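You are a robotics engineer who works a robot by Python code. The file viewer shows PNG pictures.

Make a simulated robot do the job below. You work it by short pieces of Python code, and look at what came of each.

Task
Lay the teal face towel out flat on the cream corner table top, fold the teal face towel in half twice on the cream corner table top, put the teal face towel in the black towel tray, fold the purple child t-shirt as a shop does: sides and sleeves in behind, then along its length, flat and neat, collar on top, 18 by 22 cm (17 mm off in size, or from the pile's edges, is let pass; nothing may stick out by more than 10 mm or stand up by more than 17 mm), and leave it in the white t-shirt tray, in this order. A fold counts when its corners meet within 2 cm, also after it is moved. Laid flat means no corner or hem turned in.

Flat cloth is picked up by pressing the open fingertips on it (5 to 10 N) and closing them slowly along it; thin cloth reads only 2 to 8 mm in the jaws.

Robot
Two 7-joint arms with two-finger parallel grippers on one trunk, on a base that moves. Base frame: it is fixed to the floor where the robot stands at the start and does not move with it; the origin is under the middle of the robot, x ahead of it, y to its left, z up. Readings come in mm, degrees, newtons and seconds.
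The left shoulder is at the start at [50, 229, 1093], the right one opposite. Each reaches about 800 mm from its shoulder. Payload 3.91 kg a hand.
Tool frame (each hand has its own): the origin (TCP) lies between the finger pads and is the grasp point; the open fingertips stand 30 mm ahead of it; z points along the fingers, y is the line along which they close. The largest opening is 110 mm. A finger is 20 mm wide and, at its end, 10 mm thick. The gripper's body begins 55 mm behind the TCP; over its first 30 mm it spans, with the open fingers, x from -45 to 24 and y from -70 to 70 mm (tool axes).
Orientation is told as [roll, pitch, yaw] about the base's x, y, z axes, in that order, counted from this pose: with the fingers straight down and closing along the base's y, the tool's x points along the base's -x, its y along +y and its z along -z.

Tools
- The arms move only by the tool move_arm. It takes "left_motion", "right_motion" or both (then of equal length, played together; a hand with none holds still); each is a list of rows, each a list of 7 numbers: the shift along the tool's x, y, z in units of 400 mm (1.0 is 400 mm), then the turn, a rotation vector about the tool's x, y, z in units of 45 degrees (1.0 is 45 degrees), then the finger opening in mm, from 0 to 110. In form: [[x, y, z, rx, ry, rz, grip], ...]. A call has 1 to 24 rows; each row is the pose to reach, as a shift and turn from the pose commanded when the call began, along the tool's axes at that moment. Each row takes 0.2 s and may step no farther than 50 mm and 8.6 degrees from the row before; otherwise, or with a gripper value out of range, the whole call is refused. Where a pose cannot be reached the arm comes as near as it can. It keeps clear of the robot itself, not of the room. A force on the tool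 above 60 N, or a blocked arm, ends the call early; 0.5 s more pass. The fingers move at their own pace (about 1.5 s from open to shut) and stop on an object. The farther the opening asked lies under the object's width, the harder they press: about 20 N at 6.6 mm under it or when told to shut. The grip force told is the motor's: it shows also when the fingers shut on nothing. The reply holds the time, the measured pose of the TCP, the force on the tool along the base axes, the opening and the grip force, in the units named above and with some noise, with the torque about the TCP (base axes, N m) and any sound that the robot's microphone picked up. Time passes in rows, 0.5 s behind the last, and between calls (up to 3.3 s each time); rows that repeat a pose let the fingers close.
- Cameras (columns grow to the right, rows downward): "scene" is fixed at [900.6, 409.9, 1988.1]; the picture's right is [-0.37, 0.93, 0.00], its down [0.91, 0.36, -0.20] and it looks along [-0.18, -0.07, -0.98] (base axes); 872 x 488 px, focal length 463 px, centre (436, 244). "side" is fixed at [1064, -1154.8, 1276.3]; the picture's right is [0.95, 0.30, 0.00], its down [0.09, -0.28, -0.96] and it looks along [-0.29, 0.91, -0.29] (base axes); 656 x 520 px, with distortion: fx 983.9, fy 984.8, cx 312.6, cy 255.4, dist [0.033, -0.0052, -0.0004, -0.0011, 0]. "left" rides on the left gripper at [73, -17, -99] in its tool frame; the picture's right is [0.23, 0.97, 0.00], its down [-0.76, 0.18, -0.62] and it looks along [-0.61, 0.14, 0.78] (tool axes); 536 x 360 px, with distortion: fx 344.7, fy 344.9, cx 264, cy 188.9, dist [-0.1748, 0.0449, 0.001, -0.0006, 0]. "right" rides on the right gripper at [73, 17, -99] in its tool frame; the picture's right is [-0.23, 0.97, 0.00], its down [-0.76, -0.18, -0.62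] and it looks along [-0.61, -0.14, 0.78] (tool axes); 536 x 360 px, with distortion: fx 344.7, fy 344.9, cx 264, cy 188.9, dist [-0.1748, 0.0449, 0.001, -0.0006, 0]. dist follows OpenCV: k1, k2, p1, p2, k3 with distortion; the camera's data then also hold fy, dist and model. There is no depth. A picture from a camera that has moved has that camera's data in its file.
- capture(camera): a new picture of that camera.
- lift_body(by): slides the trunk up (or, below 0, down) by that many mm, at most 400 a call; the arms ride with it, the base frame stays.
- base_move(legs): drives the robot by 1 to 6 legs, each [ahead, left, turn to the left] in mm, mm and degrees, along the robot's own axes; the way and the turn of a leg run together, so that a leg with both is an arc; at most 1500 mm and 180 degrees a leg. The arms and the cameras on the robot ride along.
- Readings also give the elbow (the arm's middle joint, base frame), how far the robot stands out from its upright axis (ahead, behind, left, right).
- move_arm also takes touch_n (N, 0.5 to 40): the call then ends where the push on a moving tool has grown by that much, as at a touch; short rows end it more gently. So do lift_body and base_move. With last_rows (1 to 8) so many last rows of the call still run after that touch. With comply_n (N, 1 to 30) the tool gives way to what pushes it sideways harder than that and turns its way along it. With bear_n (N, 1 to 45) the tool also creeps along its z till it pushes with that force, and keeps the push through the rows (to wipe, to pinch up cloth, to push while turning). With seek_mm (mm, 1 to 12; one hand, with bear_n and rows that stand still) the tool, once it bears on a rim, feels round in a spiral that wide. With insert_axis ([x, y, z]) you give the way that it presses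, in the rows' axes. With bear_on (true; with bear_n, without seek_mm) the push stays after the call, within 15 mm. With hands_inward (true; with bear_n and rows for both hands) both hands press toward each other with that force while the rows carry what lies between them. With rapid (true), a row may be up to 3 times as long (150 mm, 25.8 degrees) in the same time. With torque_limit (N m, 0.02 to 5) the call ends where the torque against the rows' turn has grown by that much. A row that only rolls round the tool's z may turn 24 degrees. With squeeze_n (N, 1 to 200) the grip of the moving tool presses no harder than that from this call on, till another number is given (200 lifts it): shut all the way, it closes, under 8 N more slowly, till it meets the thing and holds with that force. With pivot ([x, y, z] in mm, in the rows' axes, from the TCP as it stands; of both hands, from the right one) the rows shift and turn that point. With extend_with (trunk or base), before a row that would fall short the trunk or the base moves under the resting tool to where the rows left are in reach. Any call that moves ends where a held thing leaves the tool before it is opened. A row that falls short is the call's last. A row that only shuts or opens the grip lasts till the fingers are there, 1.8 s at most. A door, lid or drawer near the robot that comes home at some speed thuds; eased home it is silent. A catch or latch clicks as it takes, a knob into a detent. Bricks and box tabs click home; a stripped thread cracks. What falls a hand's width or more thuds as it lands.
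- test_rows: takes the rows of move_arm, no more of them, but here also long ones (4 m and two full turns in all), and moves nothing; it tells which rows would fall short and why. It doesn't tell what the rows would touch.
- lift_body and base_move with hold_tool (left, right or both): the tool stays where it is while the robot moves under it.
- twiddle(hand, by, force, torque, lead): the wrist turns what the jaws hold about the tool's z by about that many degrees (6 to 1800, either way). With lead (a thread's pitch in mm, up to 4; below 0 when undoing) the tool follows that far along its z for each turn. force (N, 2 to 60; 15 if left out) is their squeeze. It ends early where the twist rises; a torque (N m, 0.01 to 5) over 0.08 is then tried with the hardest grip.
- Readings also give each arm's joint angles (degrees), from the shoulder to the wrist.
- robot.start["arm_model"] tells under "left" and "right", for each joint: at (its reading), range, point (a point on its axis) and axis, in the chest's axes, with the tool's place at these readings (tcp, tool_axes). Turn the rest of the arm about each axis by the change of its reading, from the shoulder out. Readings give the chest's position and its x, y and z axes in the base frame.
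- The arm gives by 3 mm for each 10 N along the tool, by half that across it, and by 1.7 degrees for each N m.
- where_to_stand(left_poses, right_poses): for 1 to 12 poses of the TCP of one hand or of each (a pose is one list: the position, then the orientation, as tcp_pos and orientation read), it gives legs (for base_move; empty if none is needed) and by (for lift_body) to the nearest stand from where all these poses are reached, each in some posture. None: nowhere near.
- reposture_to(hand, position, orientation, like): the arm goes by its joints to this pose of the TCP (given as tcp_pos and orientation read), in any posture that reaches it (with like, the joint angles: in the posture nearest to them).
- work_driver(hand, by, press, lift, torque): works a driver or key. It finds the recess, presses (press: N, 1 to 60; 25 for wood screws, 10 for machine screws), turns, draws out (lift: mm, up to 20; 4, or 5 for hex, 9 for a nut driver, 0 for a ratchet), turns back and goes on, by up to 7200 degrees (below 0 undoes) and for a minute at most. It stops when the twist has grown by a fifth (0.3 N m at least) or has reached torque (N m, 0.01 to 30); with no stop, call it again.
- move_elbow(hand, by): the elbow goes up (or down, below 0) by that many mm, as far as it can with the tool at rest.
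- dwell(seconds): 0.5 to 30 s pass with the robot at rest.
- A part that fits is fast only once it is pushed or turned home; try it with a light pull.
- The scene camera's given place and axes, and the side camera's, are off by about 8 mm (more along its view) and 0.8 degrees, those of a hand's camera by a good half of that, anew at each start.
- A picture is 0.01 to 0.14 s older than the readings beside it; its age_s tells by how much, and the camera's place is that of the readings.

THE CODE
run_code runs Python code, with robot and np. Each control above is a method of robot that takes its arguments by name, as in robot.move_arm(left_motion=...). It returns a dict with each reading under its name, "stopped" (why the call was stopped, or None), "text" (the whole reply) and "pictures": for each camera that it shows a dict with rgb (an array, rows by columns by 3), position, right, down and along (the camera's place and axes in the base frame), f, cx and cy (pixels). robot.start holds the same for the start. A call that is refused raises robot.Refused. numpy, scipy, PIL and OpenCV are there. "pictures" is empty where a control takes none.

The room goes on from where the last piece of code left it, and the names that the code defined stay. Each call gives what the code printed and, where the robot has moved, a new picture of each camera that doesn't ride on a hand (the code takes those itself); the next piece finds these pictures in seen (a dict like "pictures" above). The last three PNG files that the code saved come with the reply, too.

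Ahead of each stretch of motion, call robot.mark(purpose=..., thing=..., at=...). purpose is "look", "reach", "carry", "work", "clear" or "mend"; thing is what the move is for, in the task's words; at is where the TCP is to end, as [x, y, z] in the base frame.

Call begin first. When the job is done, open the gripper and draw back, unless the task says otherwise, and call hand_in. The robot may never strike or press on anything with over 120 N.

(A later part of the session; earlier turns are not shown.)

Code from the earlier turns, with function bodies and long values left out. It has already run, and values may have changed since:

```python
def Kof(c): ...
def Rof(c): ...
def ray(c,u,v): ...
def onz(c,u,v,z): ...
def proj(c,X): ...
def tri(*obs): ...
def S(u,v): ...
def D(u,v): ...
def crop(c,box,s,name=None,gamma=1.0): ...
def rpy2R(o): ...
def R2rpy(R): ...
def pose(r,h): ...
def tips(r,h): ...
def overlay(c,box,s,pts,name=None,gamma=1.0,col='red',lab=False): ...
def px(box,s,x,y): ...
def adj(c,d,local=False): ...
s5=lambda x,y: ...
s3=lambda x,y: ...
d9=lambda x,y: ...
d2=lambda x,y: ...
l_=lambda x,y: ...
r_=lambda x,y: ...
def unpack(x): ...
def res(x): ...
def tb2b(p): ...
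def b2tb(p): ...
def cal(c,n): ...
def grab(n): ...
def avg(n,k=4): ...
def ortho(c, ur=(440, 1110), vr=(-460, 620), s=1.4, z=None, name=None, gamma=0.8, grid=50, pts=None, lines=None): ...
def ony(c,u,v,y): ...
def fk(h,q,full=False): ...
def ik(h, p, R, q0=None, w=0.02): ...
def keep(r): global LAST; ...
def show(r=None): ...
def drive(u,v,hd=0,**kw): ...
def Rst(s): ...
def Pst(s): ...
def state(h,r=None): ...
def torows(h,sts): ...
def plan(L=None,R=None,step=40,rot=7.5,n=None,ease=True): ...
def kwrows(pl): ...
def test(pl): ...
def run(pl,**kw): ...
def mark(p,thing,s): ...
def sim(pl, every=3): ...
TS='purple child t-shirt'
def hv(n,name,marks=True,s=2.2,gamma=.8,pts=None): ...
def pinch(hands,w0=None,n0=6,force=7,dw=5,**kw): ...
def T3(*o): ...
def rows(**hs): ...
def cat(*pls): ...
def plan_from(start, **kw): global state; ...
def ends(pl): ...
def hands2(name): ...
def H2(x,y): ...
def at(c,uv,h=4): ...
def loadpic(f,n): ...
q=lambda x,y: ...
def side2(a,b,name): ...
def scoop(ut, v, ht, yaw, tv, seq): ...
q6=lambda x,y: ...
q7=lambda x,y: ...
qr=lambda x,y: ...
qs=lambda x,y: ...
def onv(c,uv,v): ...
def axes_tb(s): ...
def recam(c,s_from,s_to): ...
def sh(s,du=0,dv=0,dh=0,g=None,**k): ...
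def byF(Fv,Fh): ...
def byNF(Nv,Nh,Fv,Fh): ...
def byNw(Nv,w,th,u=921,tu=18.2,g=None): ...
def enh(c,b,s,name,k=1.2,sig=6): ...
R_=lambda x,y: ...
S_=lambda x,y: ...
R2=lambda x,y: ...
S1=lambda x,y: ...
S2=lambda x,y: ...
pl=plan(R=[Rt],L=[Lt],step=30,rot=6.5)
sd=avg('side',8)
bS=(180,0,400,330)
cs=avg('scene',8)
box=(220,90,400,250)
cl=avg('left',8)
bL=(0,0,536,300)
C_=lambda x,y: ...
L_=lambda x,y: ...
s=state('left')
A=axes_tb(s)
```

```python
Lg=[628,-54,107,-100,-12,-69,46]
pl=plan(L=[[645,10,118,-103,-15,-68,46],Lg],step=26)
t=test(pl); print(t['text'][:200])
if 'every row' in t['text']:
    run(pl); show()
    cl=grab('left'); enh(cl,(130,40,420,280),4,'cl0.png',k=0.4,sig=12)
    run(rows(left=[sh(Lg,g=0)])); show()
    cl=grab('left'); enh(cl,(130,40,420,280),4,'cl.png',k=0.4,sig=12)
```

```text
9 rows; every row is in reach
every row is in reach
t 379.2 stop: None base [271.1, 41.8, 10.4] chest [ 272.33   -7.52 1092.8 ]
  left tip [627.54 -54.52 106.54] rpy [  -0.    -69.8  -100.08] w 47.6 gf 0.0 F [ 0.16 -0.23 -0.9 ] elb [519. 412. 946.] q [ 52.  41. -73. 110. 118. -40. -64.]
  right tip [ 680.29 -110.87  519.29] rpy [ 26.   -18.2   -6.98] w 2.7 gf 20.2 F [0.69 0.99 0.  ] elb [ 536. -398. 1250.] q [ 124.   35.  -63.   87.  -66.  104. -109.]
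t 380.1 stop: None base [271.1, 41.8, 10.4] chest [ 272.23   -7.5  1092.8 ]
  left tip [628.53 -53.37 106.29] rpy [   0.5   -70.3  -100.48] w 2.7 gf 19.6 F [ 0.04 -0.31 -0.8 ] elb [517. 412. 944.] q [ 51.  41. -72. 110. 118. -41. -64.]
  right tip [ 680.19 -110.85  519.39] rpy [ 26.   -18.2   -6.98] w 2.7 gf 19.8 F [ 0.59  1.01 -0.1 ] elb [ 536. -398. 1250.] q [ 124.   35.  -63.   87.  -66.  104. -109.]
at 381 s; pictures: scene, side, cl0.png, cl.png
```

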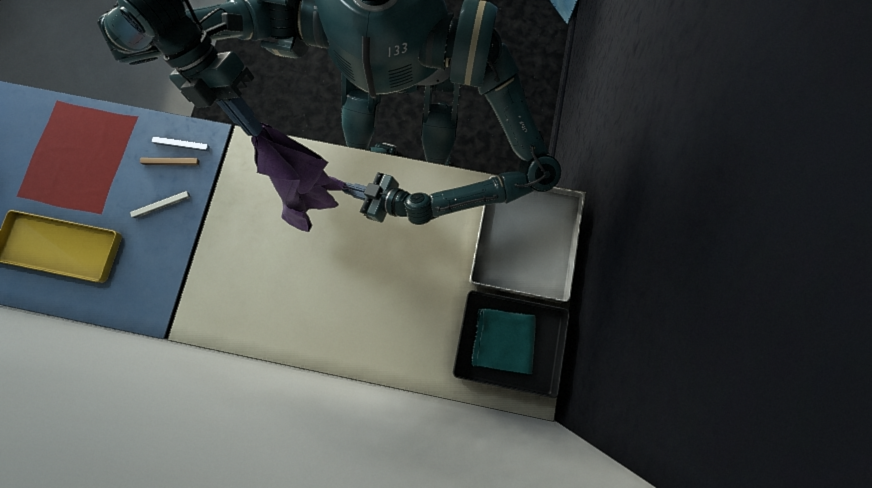

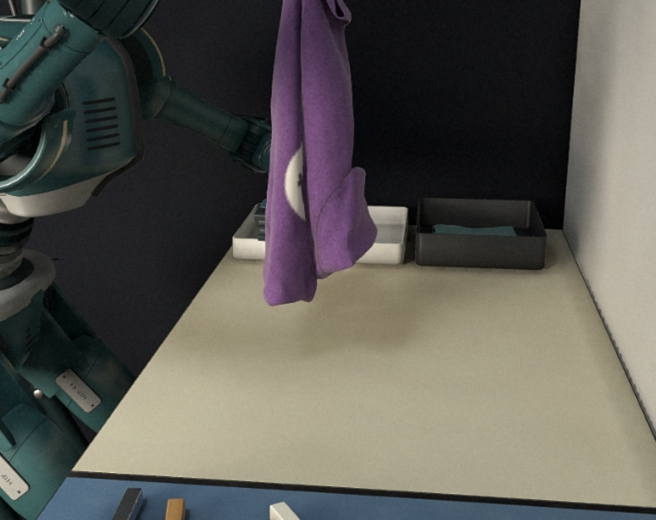

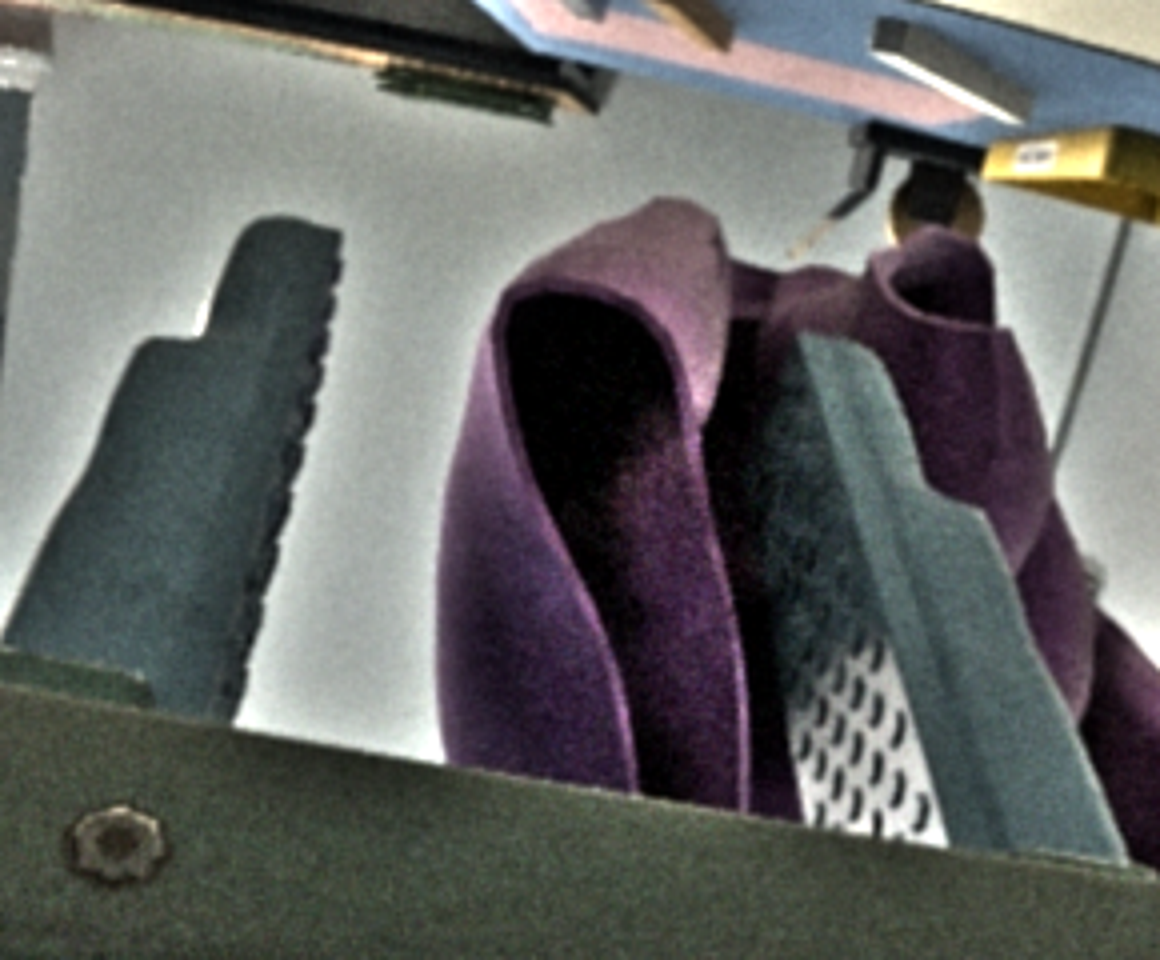

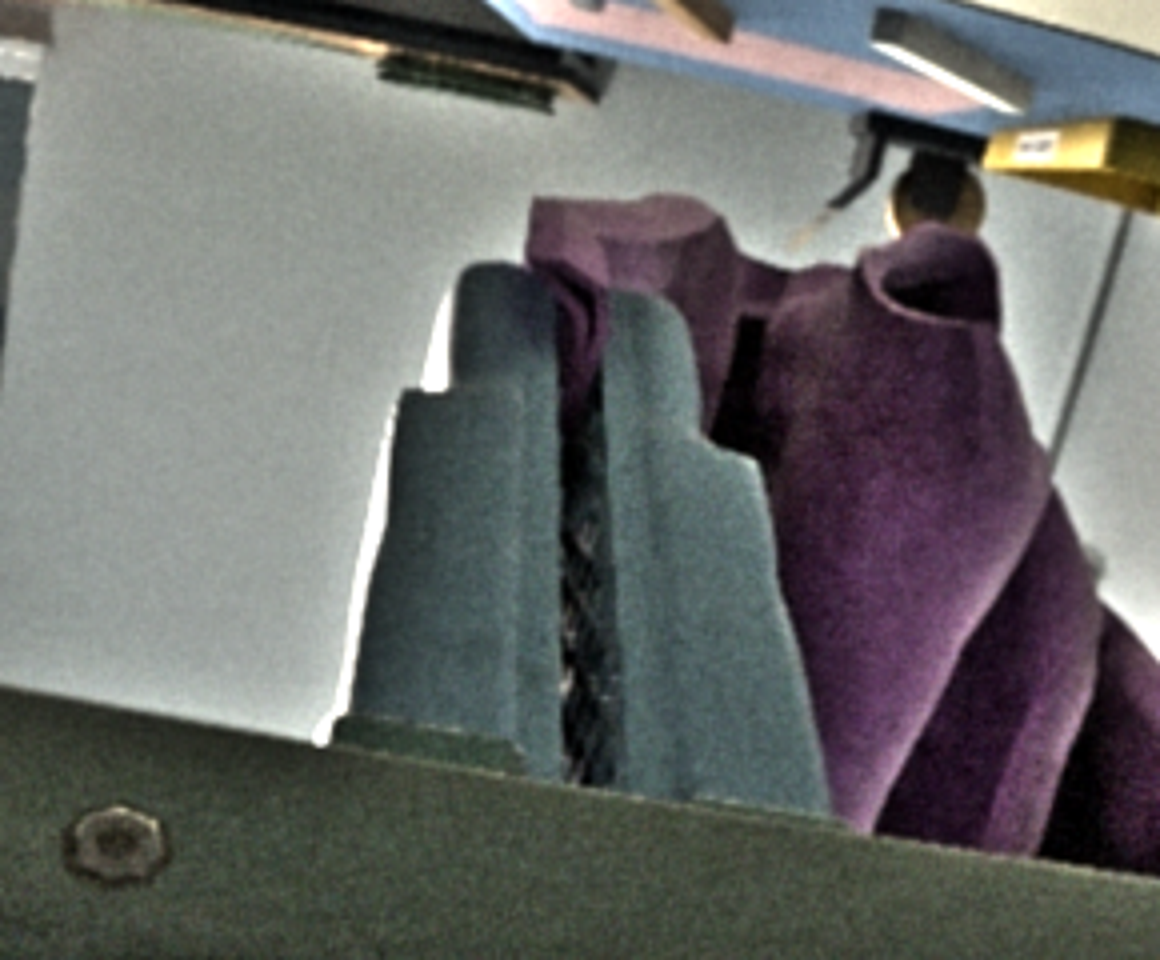

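```python
pl=plan(L=[[650,70,200,-97,-2,-55,0],[690,135,370,-93,20,-32,0],[720,110,540,-90,42,-14,0]],
        R=[[690,-190,450,-25,15,38,0],[700,-200,290,-58,8,55,0],[705,-40,165,-90,0,68,0]],step=34)
print([round(float(np.linalg.norm(np.array(a[:3])-np.array(b[:3])))) for a,b in zip(pl['left'],pl['right'])])
e=ends(pl)
p2=rows(left=[pl['left'][-1]]*4,right=[[705,-42,165,-90,0,68,25],[705,-55,168,-90,0,68,45],[705,-85,172,-90,0,68,60],[705,-110,175,-90,0,68,60]])
pl=cat(pl,p2)
t=test(pl); print(t['text'][:400]); sim(pl,6)
```

```text
[413, 401, 391, 380, 367, 350, 335, 326, 325, 333, 346, 356, 363, 369, 376, 385, 397, 404]
22 rows; every row is in reach
every row is in reach
left 0 [ 630.  -38.  114. -100.  -11.  -68.    0.] q [ 52.  44. -72. 112. 119. -42. -63.] err 0 0 elb [513. 424. 954.]
left 6 [662.  99. 249. -96.   4. -48.   0.] q [ 78.  64. -63. 121. 117. -64. -41.] err 0 0 elb [ 473.  492. 1068.]
left 12 [703. 134. 435. -92.  28. -25.   0.] q [112.  49. -61. 108. 104. -93. -25.] err 0 0 elb [ 519.  444. 1182.]
left 18 [720. 110. 540. -90.  42. -14.   0.] q [ 127.   35.  -65.   94.   93. -101.  -25.] err 0 0 elb [ 529.  383. 1259.]
left 21 [720. 110. 540. -90.  42. -14.   0.] q [ 127.   35.  -65.   94.   93. -101.  -25.] err 0 0 elb [ 529.  383. 1259.]
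right 0 [ 681. -122.  515.   -5.   20.   26.    0.] q [ 123.   37.  -63.   88.  -66.  103. -108.] err 0 0 elb [ 533. -409. 1242.]
right 6 [ 694. -195.  405.  -35.   13.   44.    0.] q [103.  64. -63. 103. -54.  84. -93.] err 0 0 elb [ 471. -506. 1136.]
right 12 [ 702. -171.  238.  -70.    5.   60.    0.] q [ 79.  72. -75. 109. -42.  58. -86.] err 0 0 elb [ 435. -525. 1075.]
right 18 [705. -42. 165. -90.   0.  68.  25.] q [ 72.  54. -84. 108. -42.  39. -69.] err 0 0 elb [ 512. -475. 1033.]
right 21 [ 705. -110.  175.  -90.    0.   68.   60.] q [ 70.  63. -80. 106. -36.  49. -76.] err 0 0 elb [ 473. -503. 1043.]
at 381 s; pictures: scene, side
```

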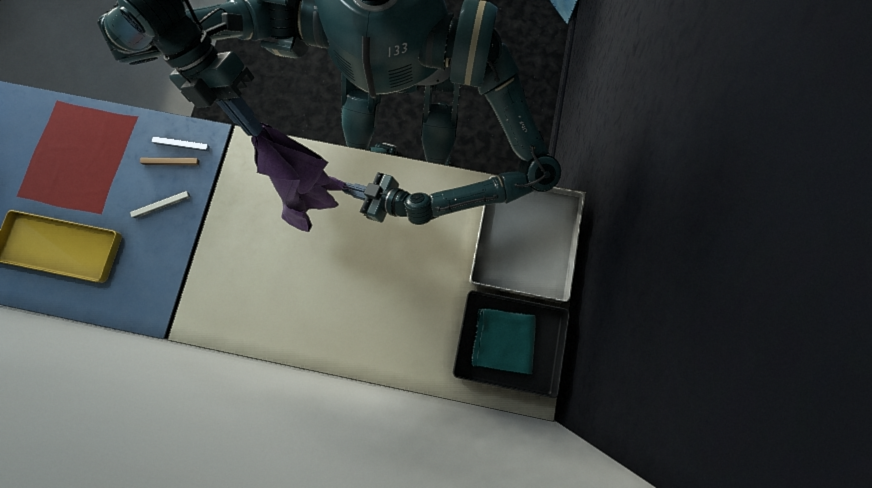

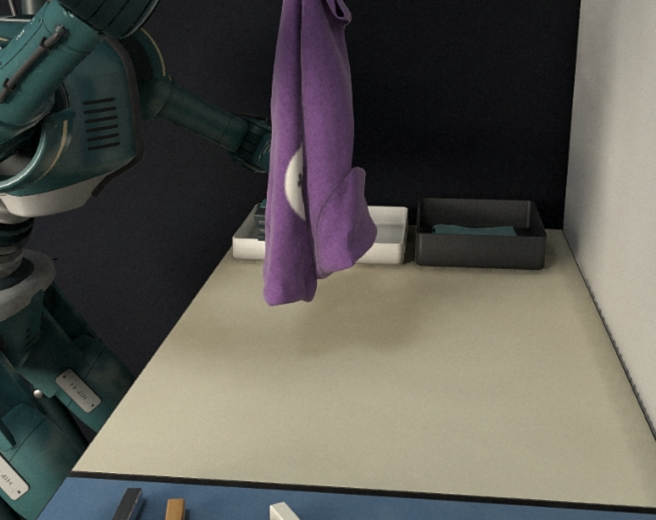

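```python
mark('work',TS,[720,110,540,-90,42,-14,0])
run(pl); show()
```

```text
t 385.5 stop: None base [271.1, 41.8, 10.4] chest [ 272.35   -7.42 1092.8 ]
  left tip [717.79 110.   540.83] rpy [ 42.8  -12.7  -95.08] w 2.7 gf 20.1 F [-0.66 -0.29 -0.5 ] elb [ 528.  383. 1260.] q [ 127.   35.  -64.   94.   94. -102.  -25.]
  right tip [ 705.82 -109.69  175.21] rpy [  0.    68.3  -90.08] w 59.7 gf 0.0 F [ 1.81 -0.12  1.6 ] elb [ 472. -502. 1035.] q [ 67.  63. -76. 106. -38.  50. -75.]
at 386 s; pictures: scene, side
```

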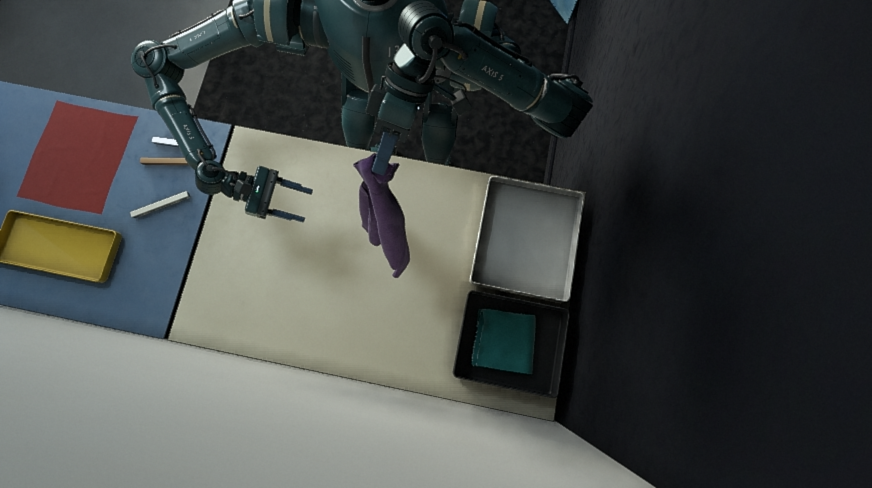

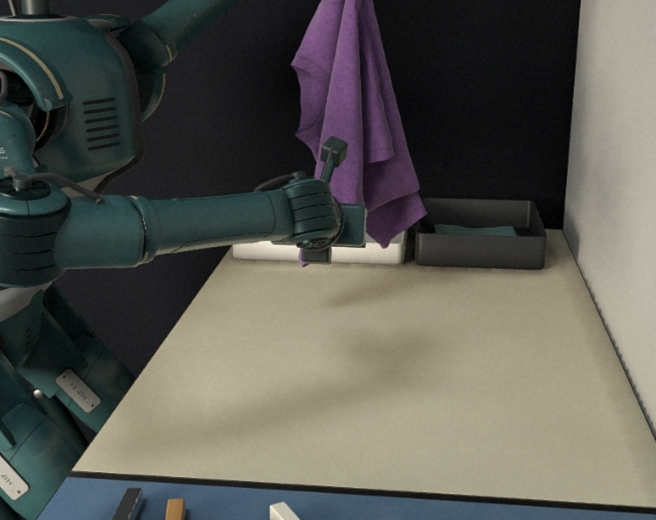

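```python
sd=avg('side',8); bS=(220,0,440,330); enh(sd,bS,3.4,'sd.png',k=0.6,sig=10)
cs=avg('scene',8); box=(290,110,470,270); enh(cs,box,6,'sc.png',k=0.6,sig=10)
cr=avg('right',8); bR=(0,0,536,300); enh(cr,bR,2.7,'cr.png',k=0.6,sig=12)
```

```text
at 389 s; pictures: sd.png, sc.png, cr.png
```

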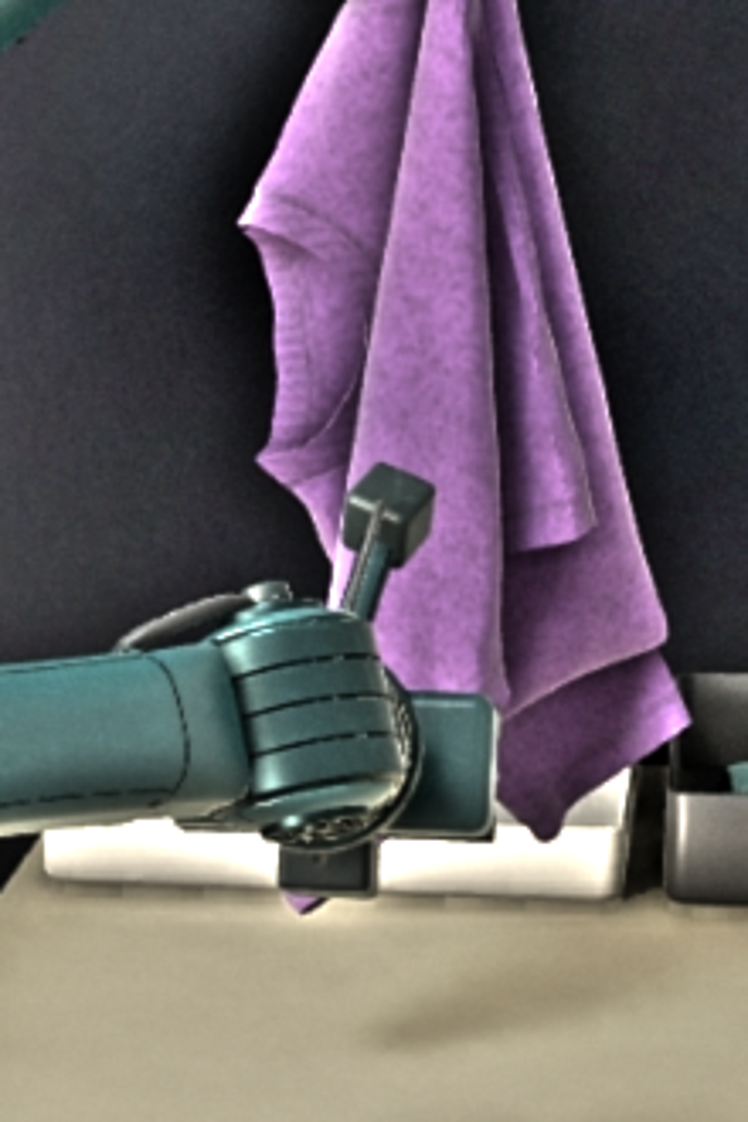

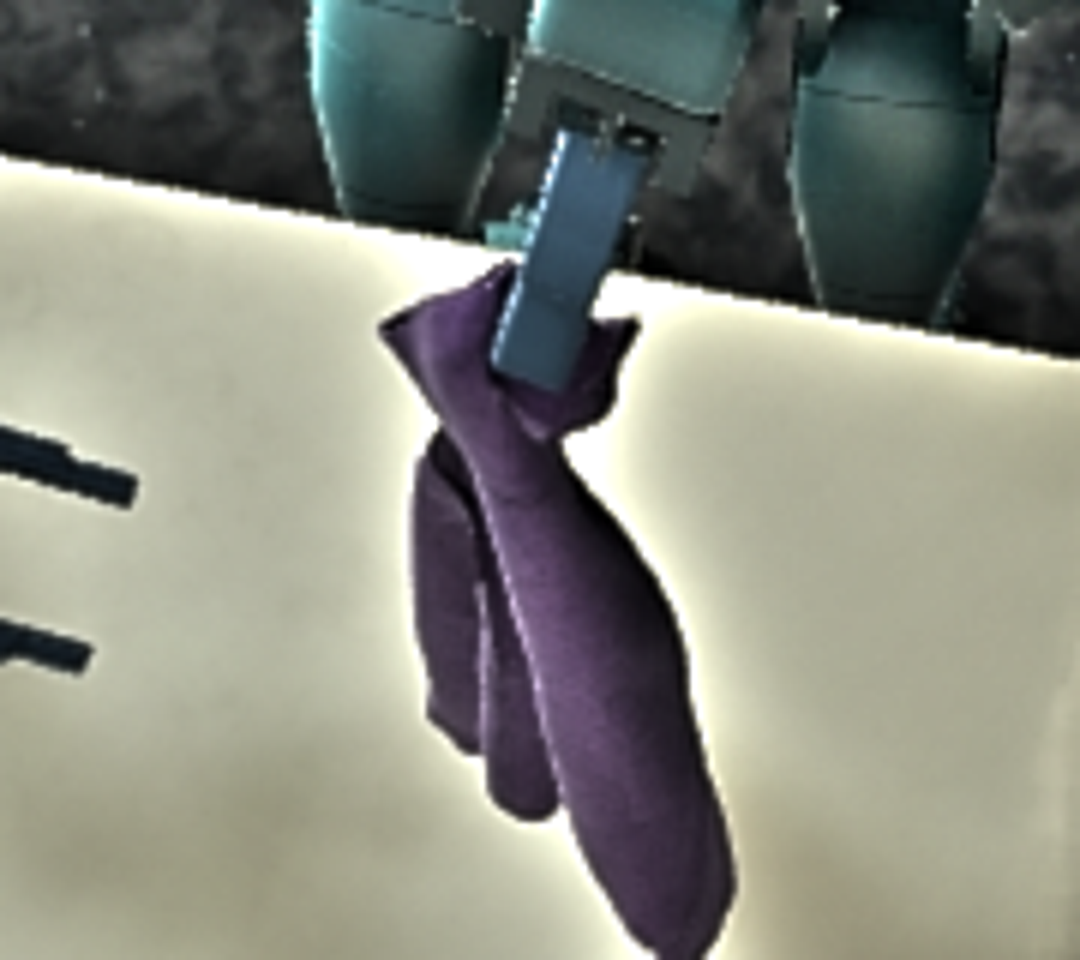

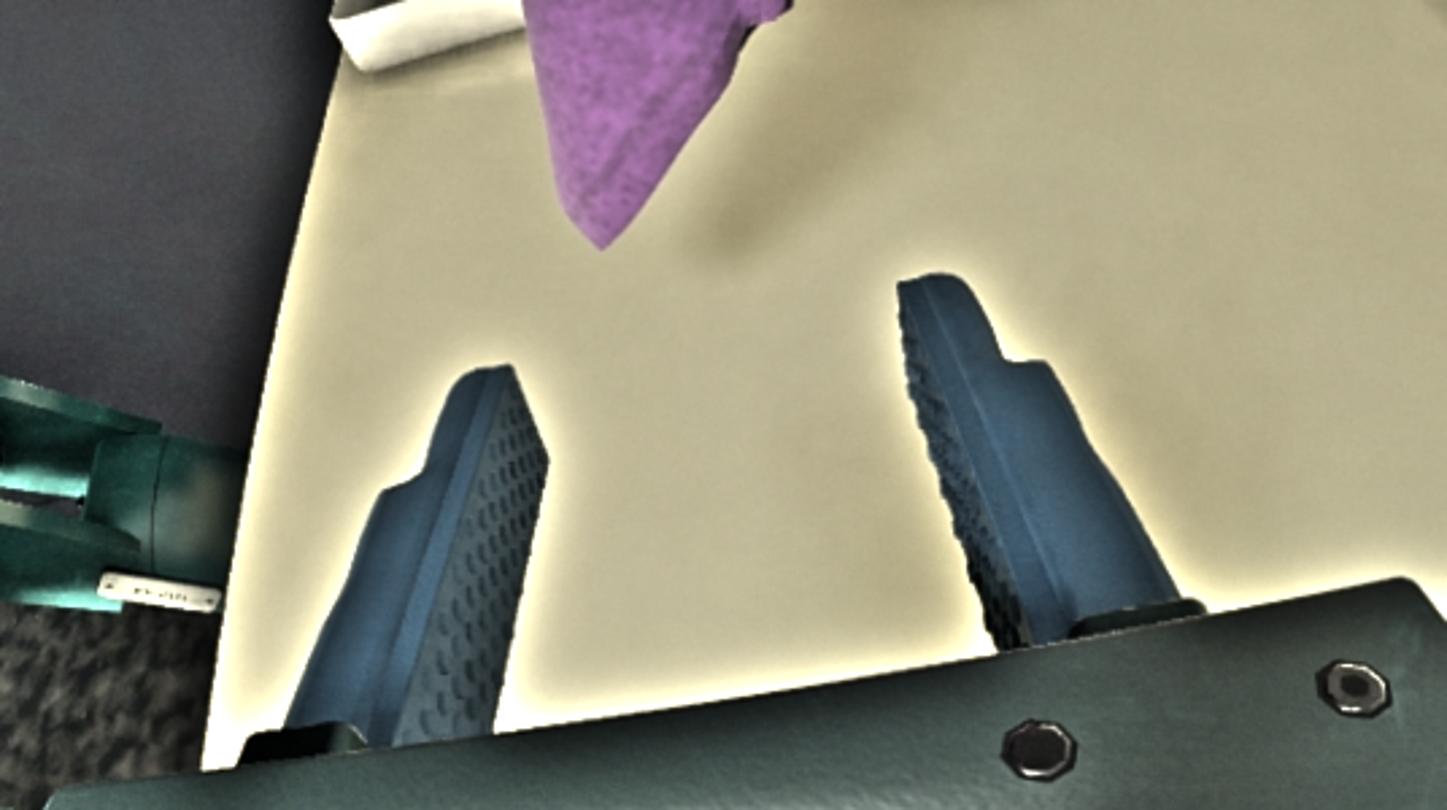

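```python
sd=avg('side',24); bS=(335,0,440,130); enh(sd,bS,8,'sd.png',k=1.3,sig=8)
bS2=(335,120,440,260); enh(sd,bS2,8,'sd2.png',k=1.3,sig=8)
cl=avg('left',8); bL=(0,0,536,300); enh(cl,bL,2.7,'cl.png',k=0.8,sig=12)
```

```text
at 389 s; pictures: sd.png, sd2.png, cl.png
```

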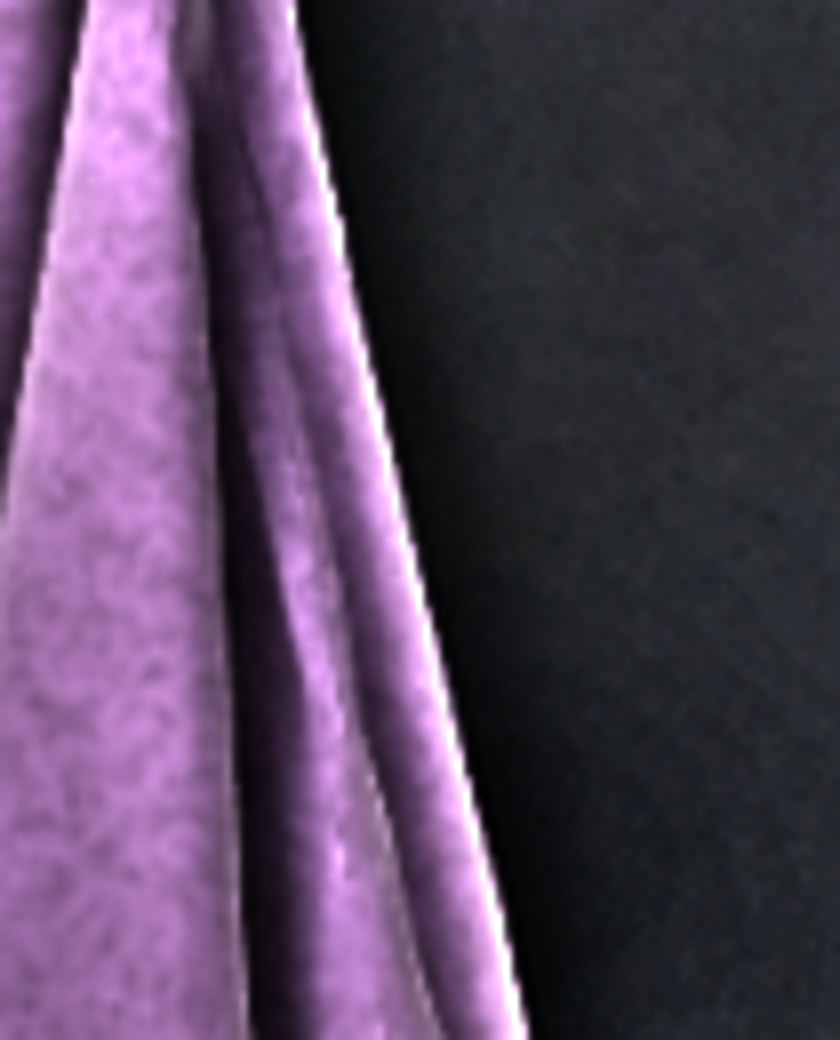

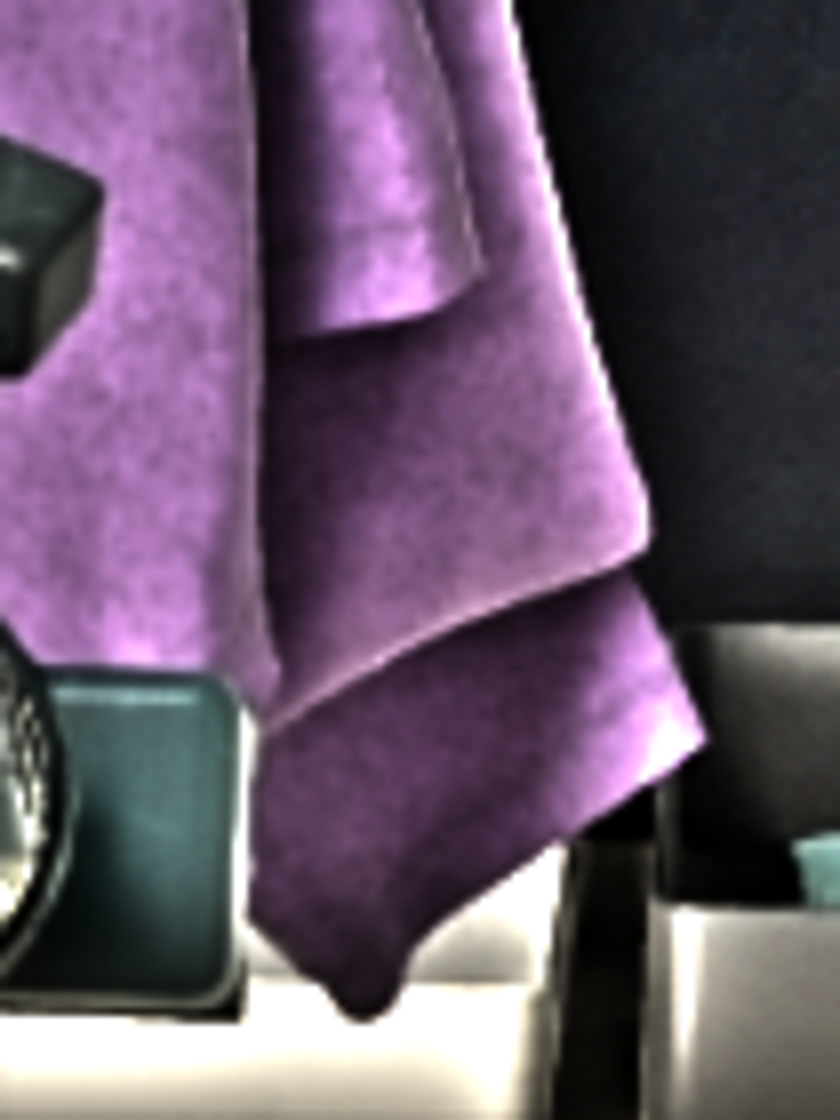

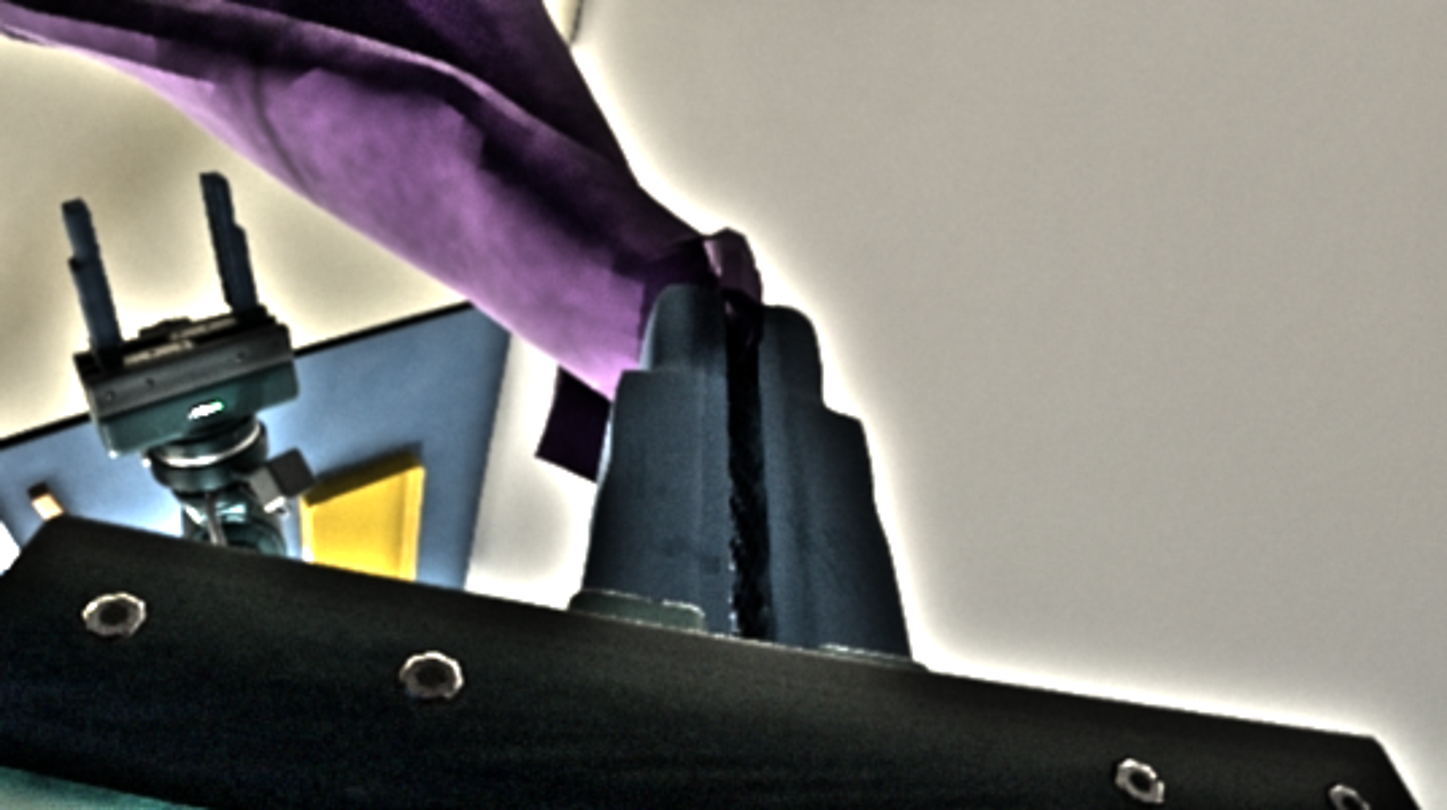

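```python
cs=avg('scene',16); box=(340,140,430,290); enh(cs,box,7,'sc.png',k=1.0,sig=8)
S2=lambda x,y:(sd,*px(bS2,8,x,y)); C0=lambda x,y:(cs,*px((290,110,470,270),6,x,y))
for nm,p in [('flap corner',(483,272)),('flap left',(290,345)),('second',(648,540)),('third',(705,738)),('tip',(365,1020)),('front fold',(275,690))]:
    print(nm,[ (q_,np.round(T3(S2(*p),C0(*q_))[0]).tolist(),T3(S2(*p),C0(*q_))[1][0]) for q_ in [(430,715),(475,755),(535,820),(665,960),(640,1000),(735,880)] if T3(S2(*p),C0(*q_))[1][0]<8])
print('lowest',T3((sd,220+305/3.4,912/3.4),(cr,602/2.7,248/2.7)))
```

```text
flap corner [((535, 820), [783.0, 87.0, 240.0], 1.1), ((735, 880), [784.0, 162.0, 225.0], 2.9)]
flap left [((430, 715), [751.0, 39.0, 236.0], 1.3), ((475, 755), [756.0, 58.0, 231.0], 4.6)]
second [((665, 960), [815.0, 139.0, 179.0], 0.5)]
third [((665, 960), [818.0, 135.0, 143.0], 7.9), ((640, 1000), [827.0, 129.0, 144.0], 0.9)]
tip [((535, 820), [762.0, 66.0, 106.0], 4.1), ((735, 880), [762.0, 151.0, 80.0], 0.2)]
front fold [((430, 715), [745.0, 28.0, 178.0], 6.8), ((475, 755), [750.0, 47.0, 171.0], 0.6)]
lowest (array([664.22,  23.93,  82.67]), [3.4, 3.4])
at 389 s; pictures: sc.png
```

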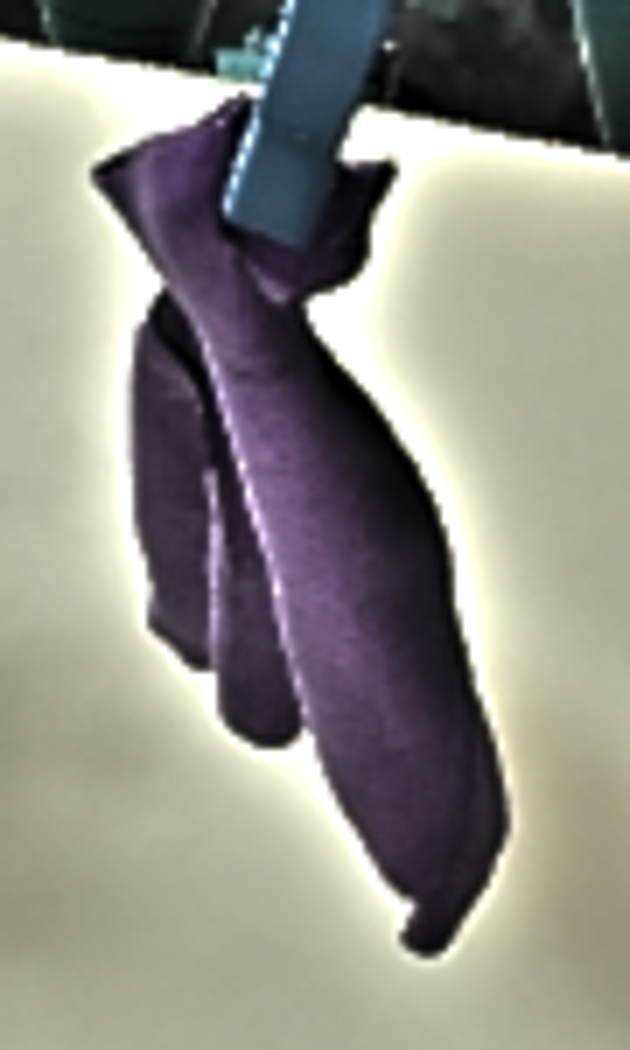

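```python
Lt=[718,110,541,-170,-6.5,-43.8,0]; Rt=[700,-55,258,-90,0,76,44]
pl=plan(L=[[718,110,541,-130,23,-37.7,0],Lt],R=[[702,-100,215,-90,0,72,52],Rt],step=30,rot=6.5)
t=test(pl); print(t['text'][:400])
if 'every row' in t['text']:
    mark('reach',TS,[707,60,250,-90,0,76,0])
    run(pl); show()
```

```text
14 rows; every row is in reach
every row is in reach
t 392.6 stop: None base [271.1, 41.8, 10.4] chest [ 272.23   -7.5  1093.  ]
  left tip [718.4  109.34 540.81] rpy [  42.8   -12.5  -174.78] w 2.7 gf 19.5 F [-0.15 -0.28 -1.1 ] elb [ 574.  350. 1221.] q [ 114.   27.  -53.   57.  126. -112. -108.]
  right tip [699.35 -53.96 258.29] rpy [ -0.2   75.7  -90.28] w 44.9 gf 0.2 F [1.98 0.25 1.8 ] elb [ 498. -489. 1048.] q [ 74.  58. -74. 111. -34.  43. -66.]
at 393 s; pictures: scene, side
```

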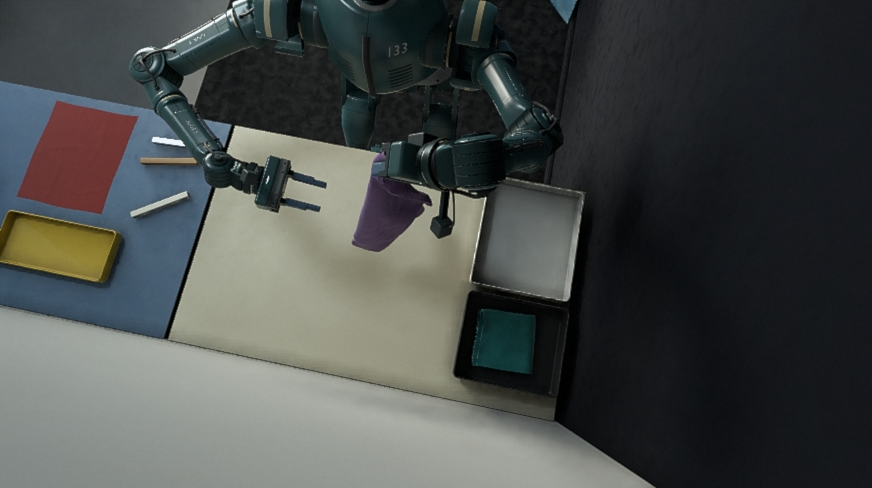

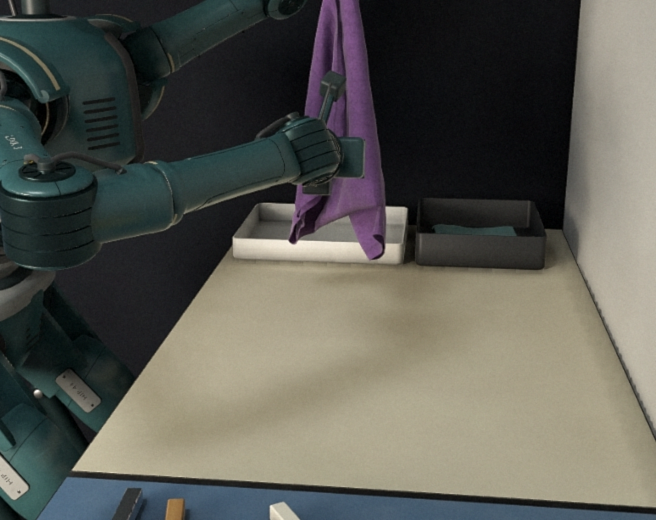

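```python
sd=avg('side',8); bS=(240,0,440,300); enh(sd,bS,3.8,'sd.png',k=0.8,sig=10)
cs=avg('scene',8); box=(300,110,450,260); enh(cs,box,7,'sc.png',k=0.8,sig=10)
cr=avg('right',8); bR=(100,0,450,260); enh(cr,bR,4,'cr.png',k=0.8,sig=12)
```

```text
at 394 s; pictures: sd.png, sc.png, cr.png
```

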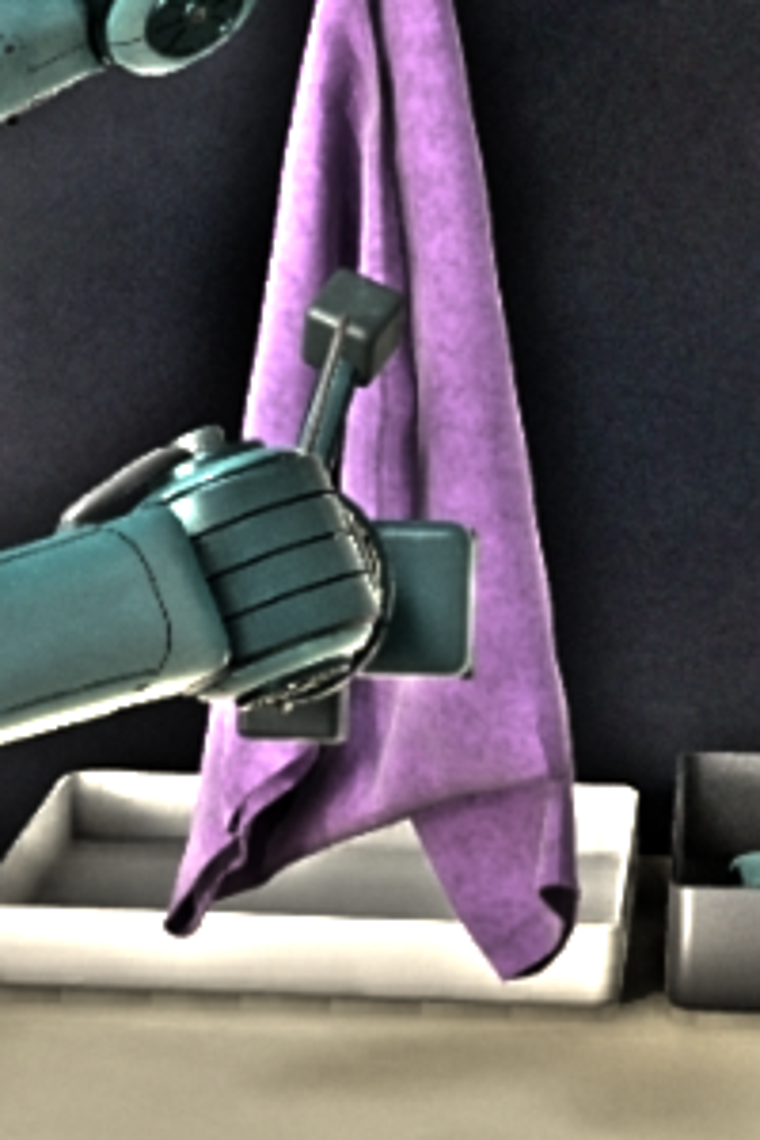

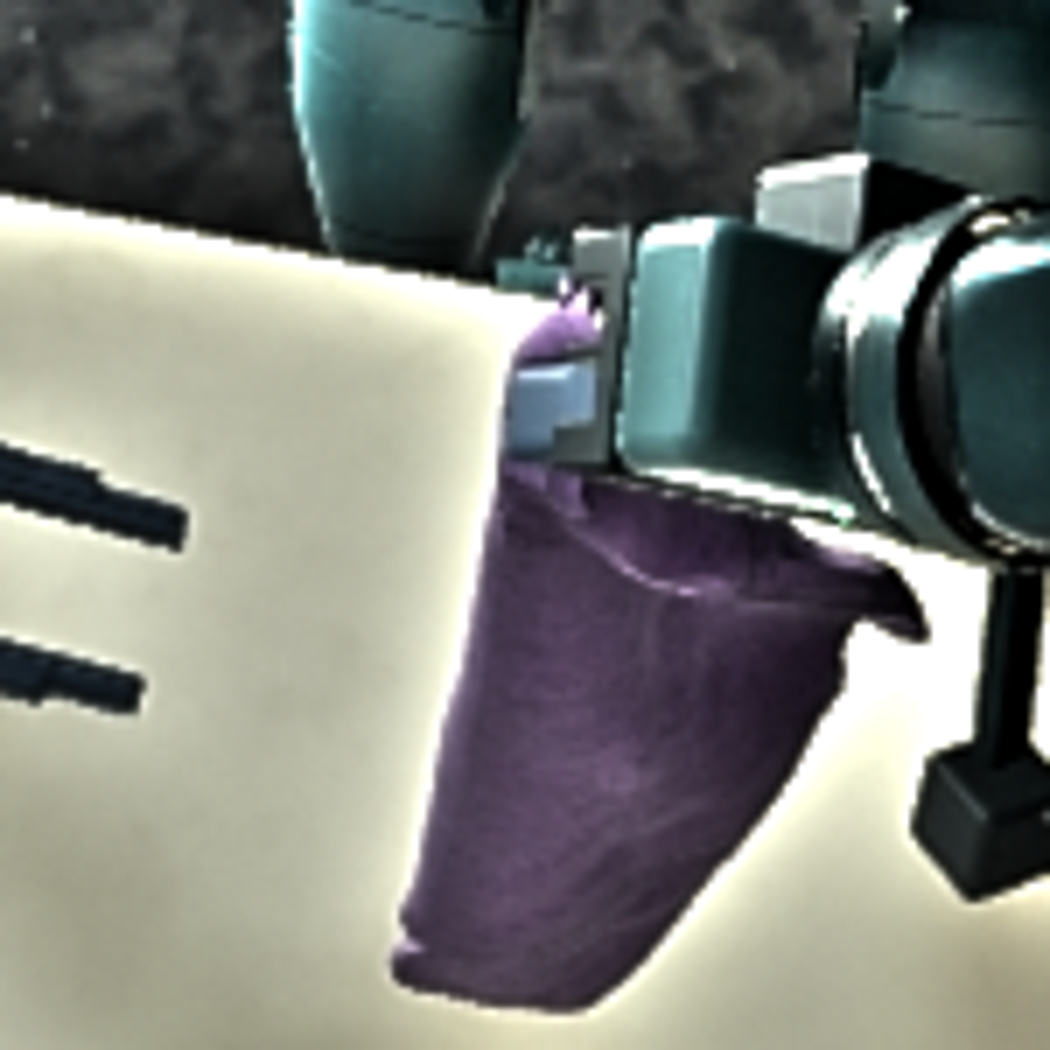

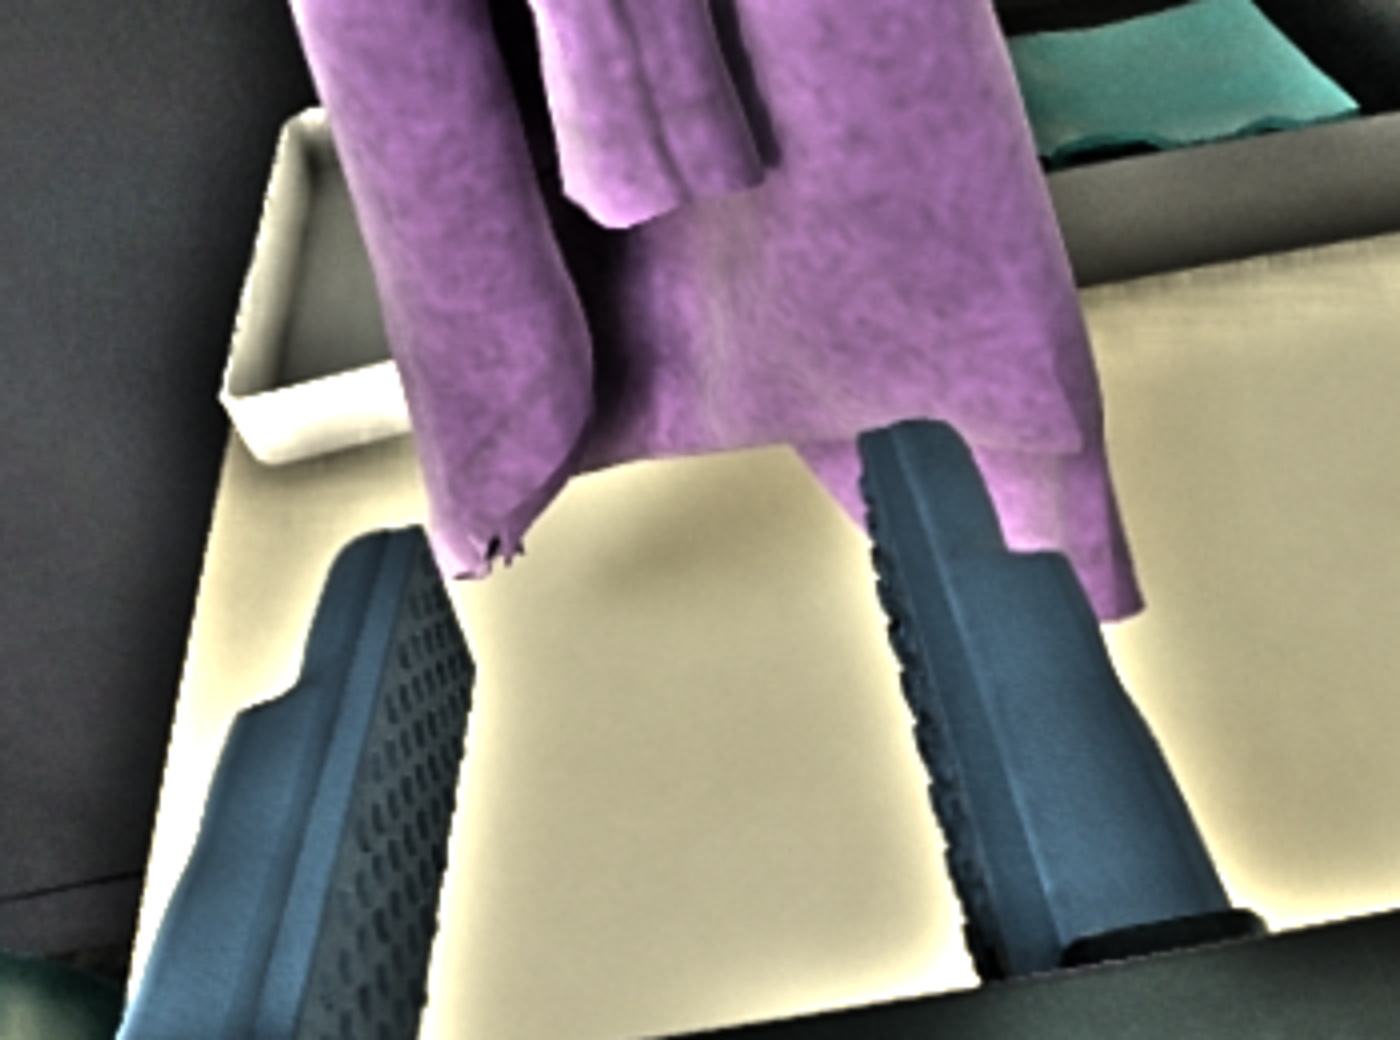

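```python
show()
cr=avg('right',3); sd=avg('side',3); cs=avg('scene',3)
enh(cr,(60,0,500,300),3,'a.png',k=1.0,sig=8)
enh(sd,(200,0,480,330),3.2,'b.png',k=1.0,sig=8)
crop(cs,(240,60,640,400),3,'c.png',.8)
```

```text
t 392.6 stop: None base [271.1, 41.8, 10.4] chest [ 272.23   -7.5  1093.  ]
  left tip [718.4  109.34 540.81] rpy [  42.8   -12.5  -174.78] w 2.7 gf 19.5 F [-0.15 -0.28 -1.1 ] elb [ 574.  350. 1221.] q [ 114.   27.  -53.   57.  126. -112. -108.]
  right tip [699.35 -53.96 258.29] rpy [ -0.2   75.7  -90.28] w 44.9 gf 0.2 F [1.98 0.25 1.8 ] elb [ 498. -489. 1048.] q [ 74.  58. -74. 111. -34.  43. -66.]
at 394 s; pictures: a.png, b.png, c.png
```

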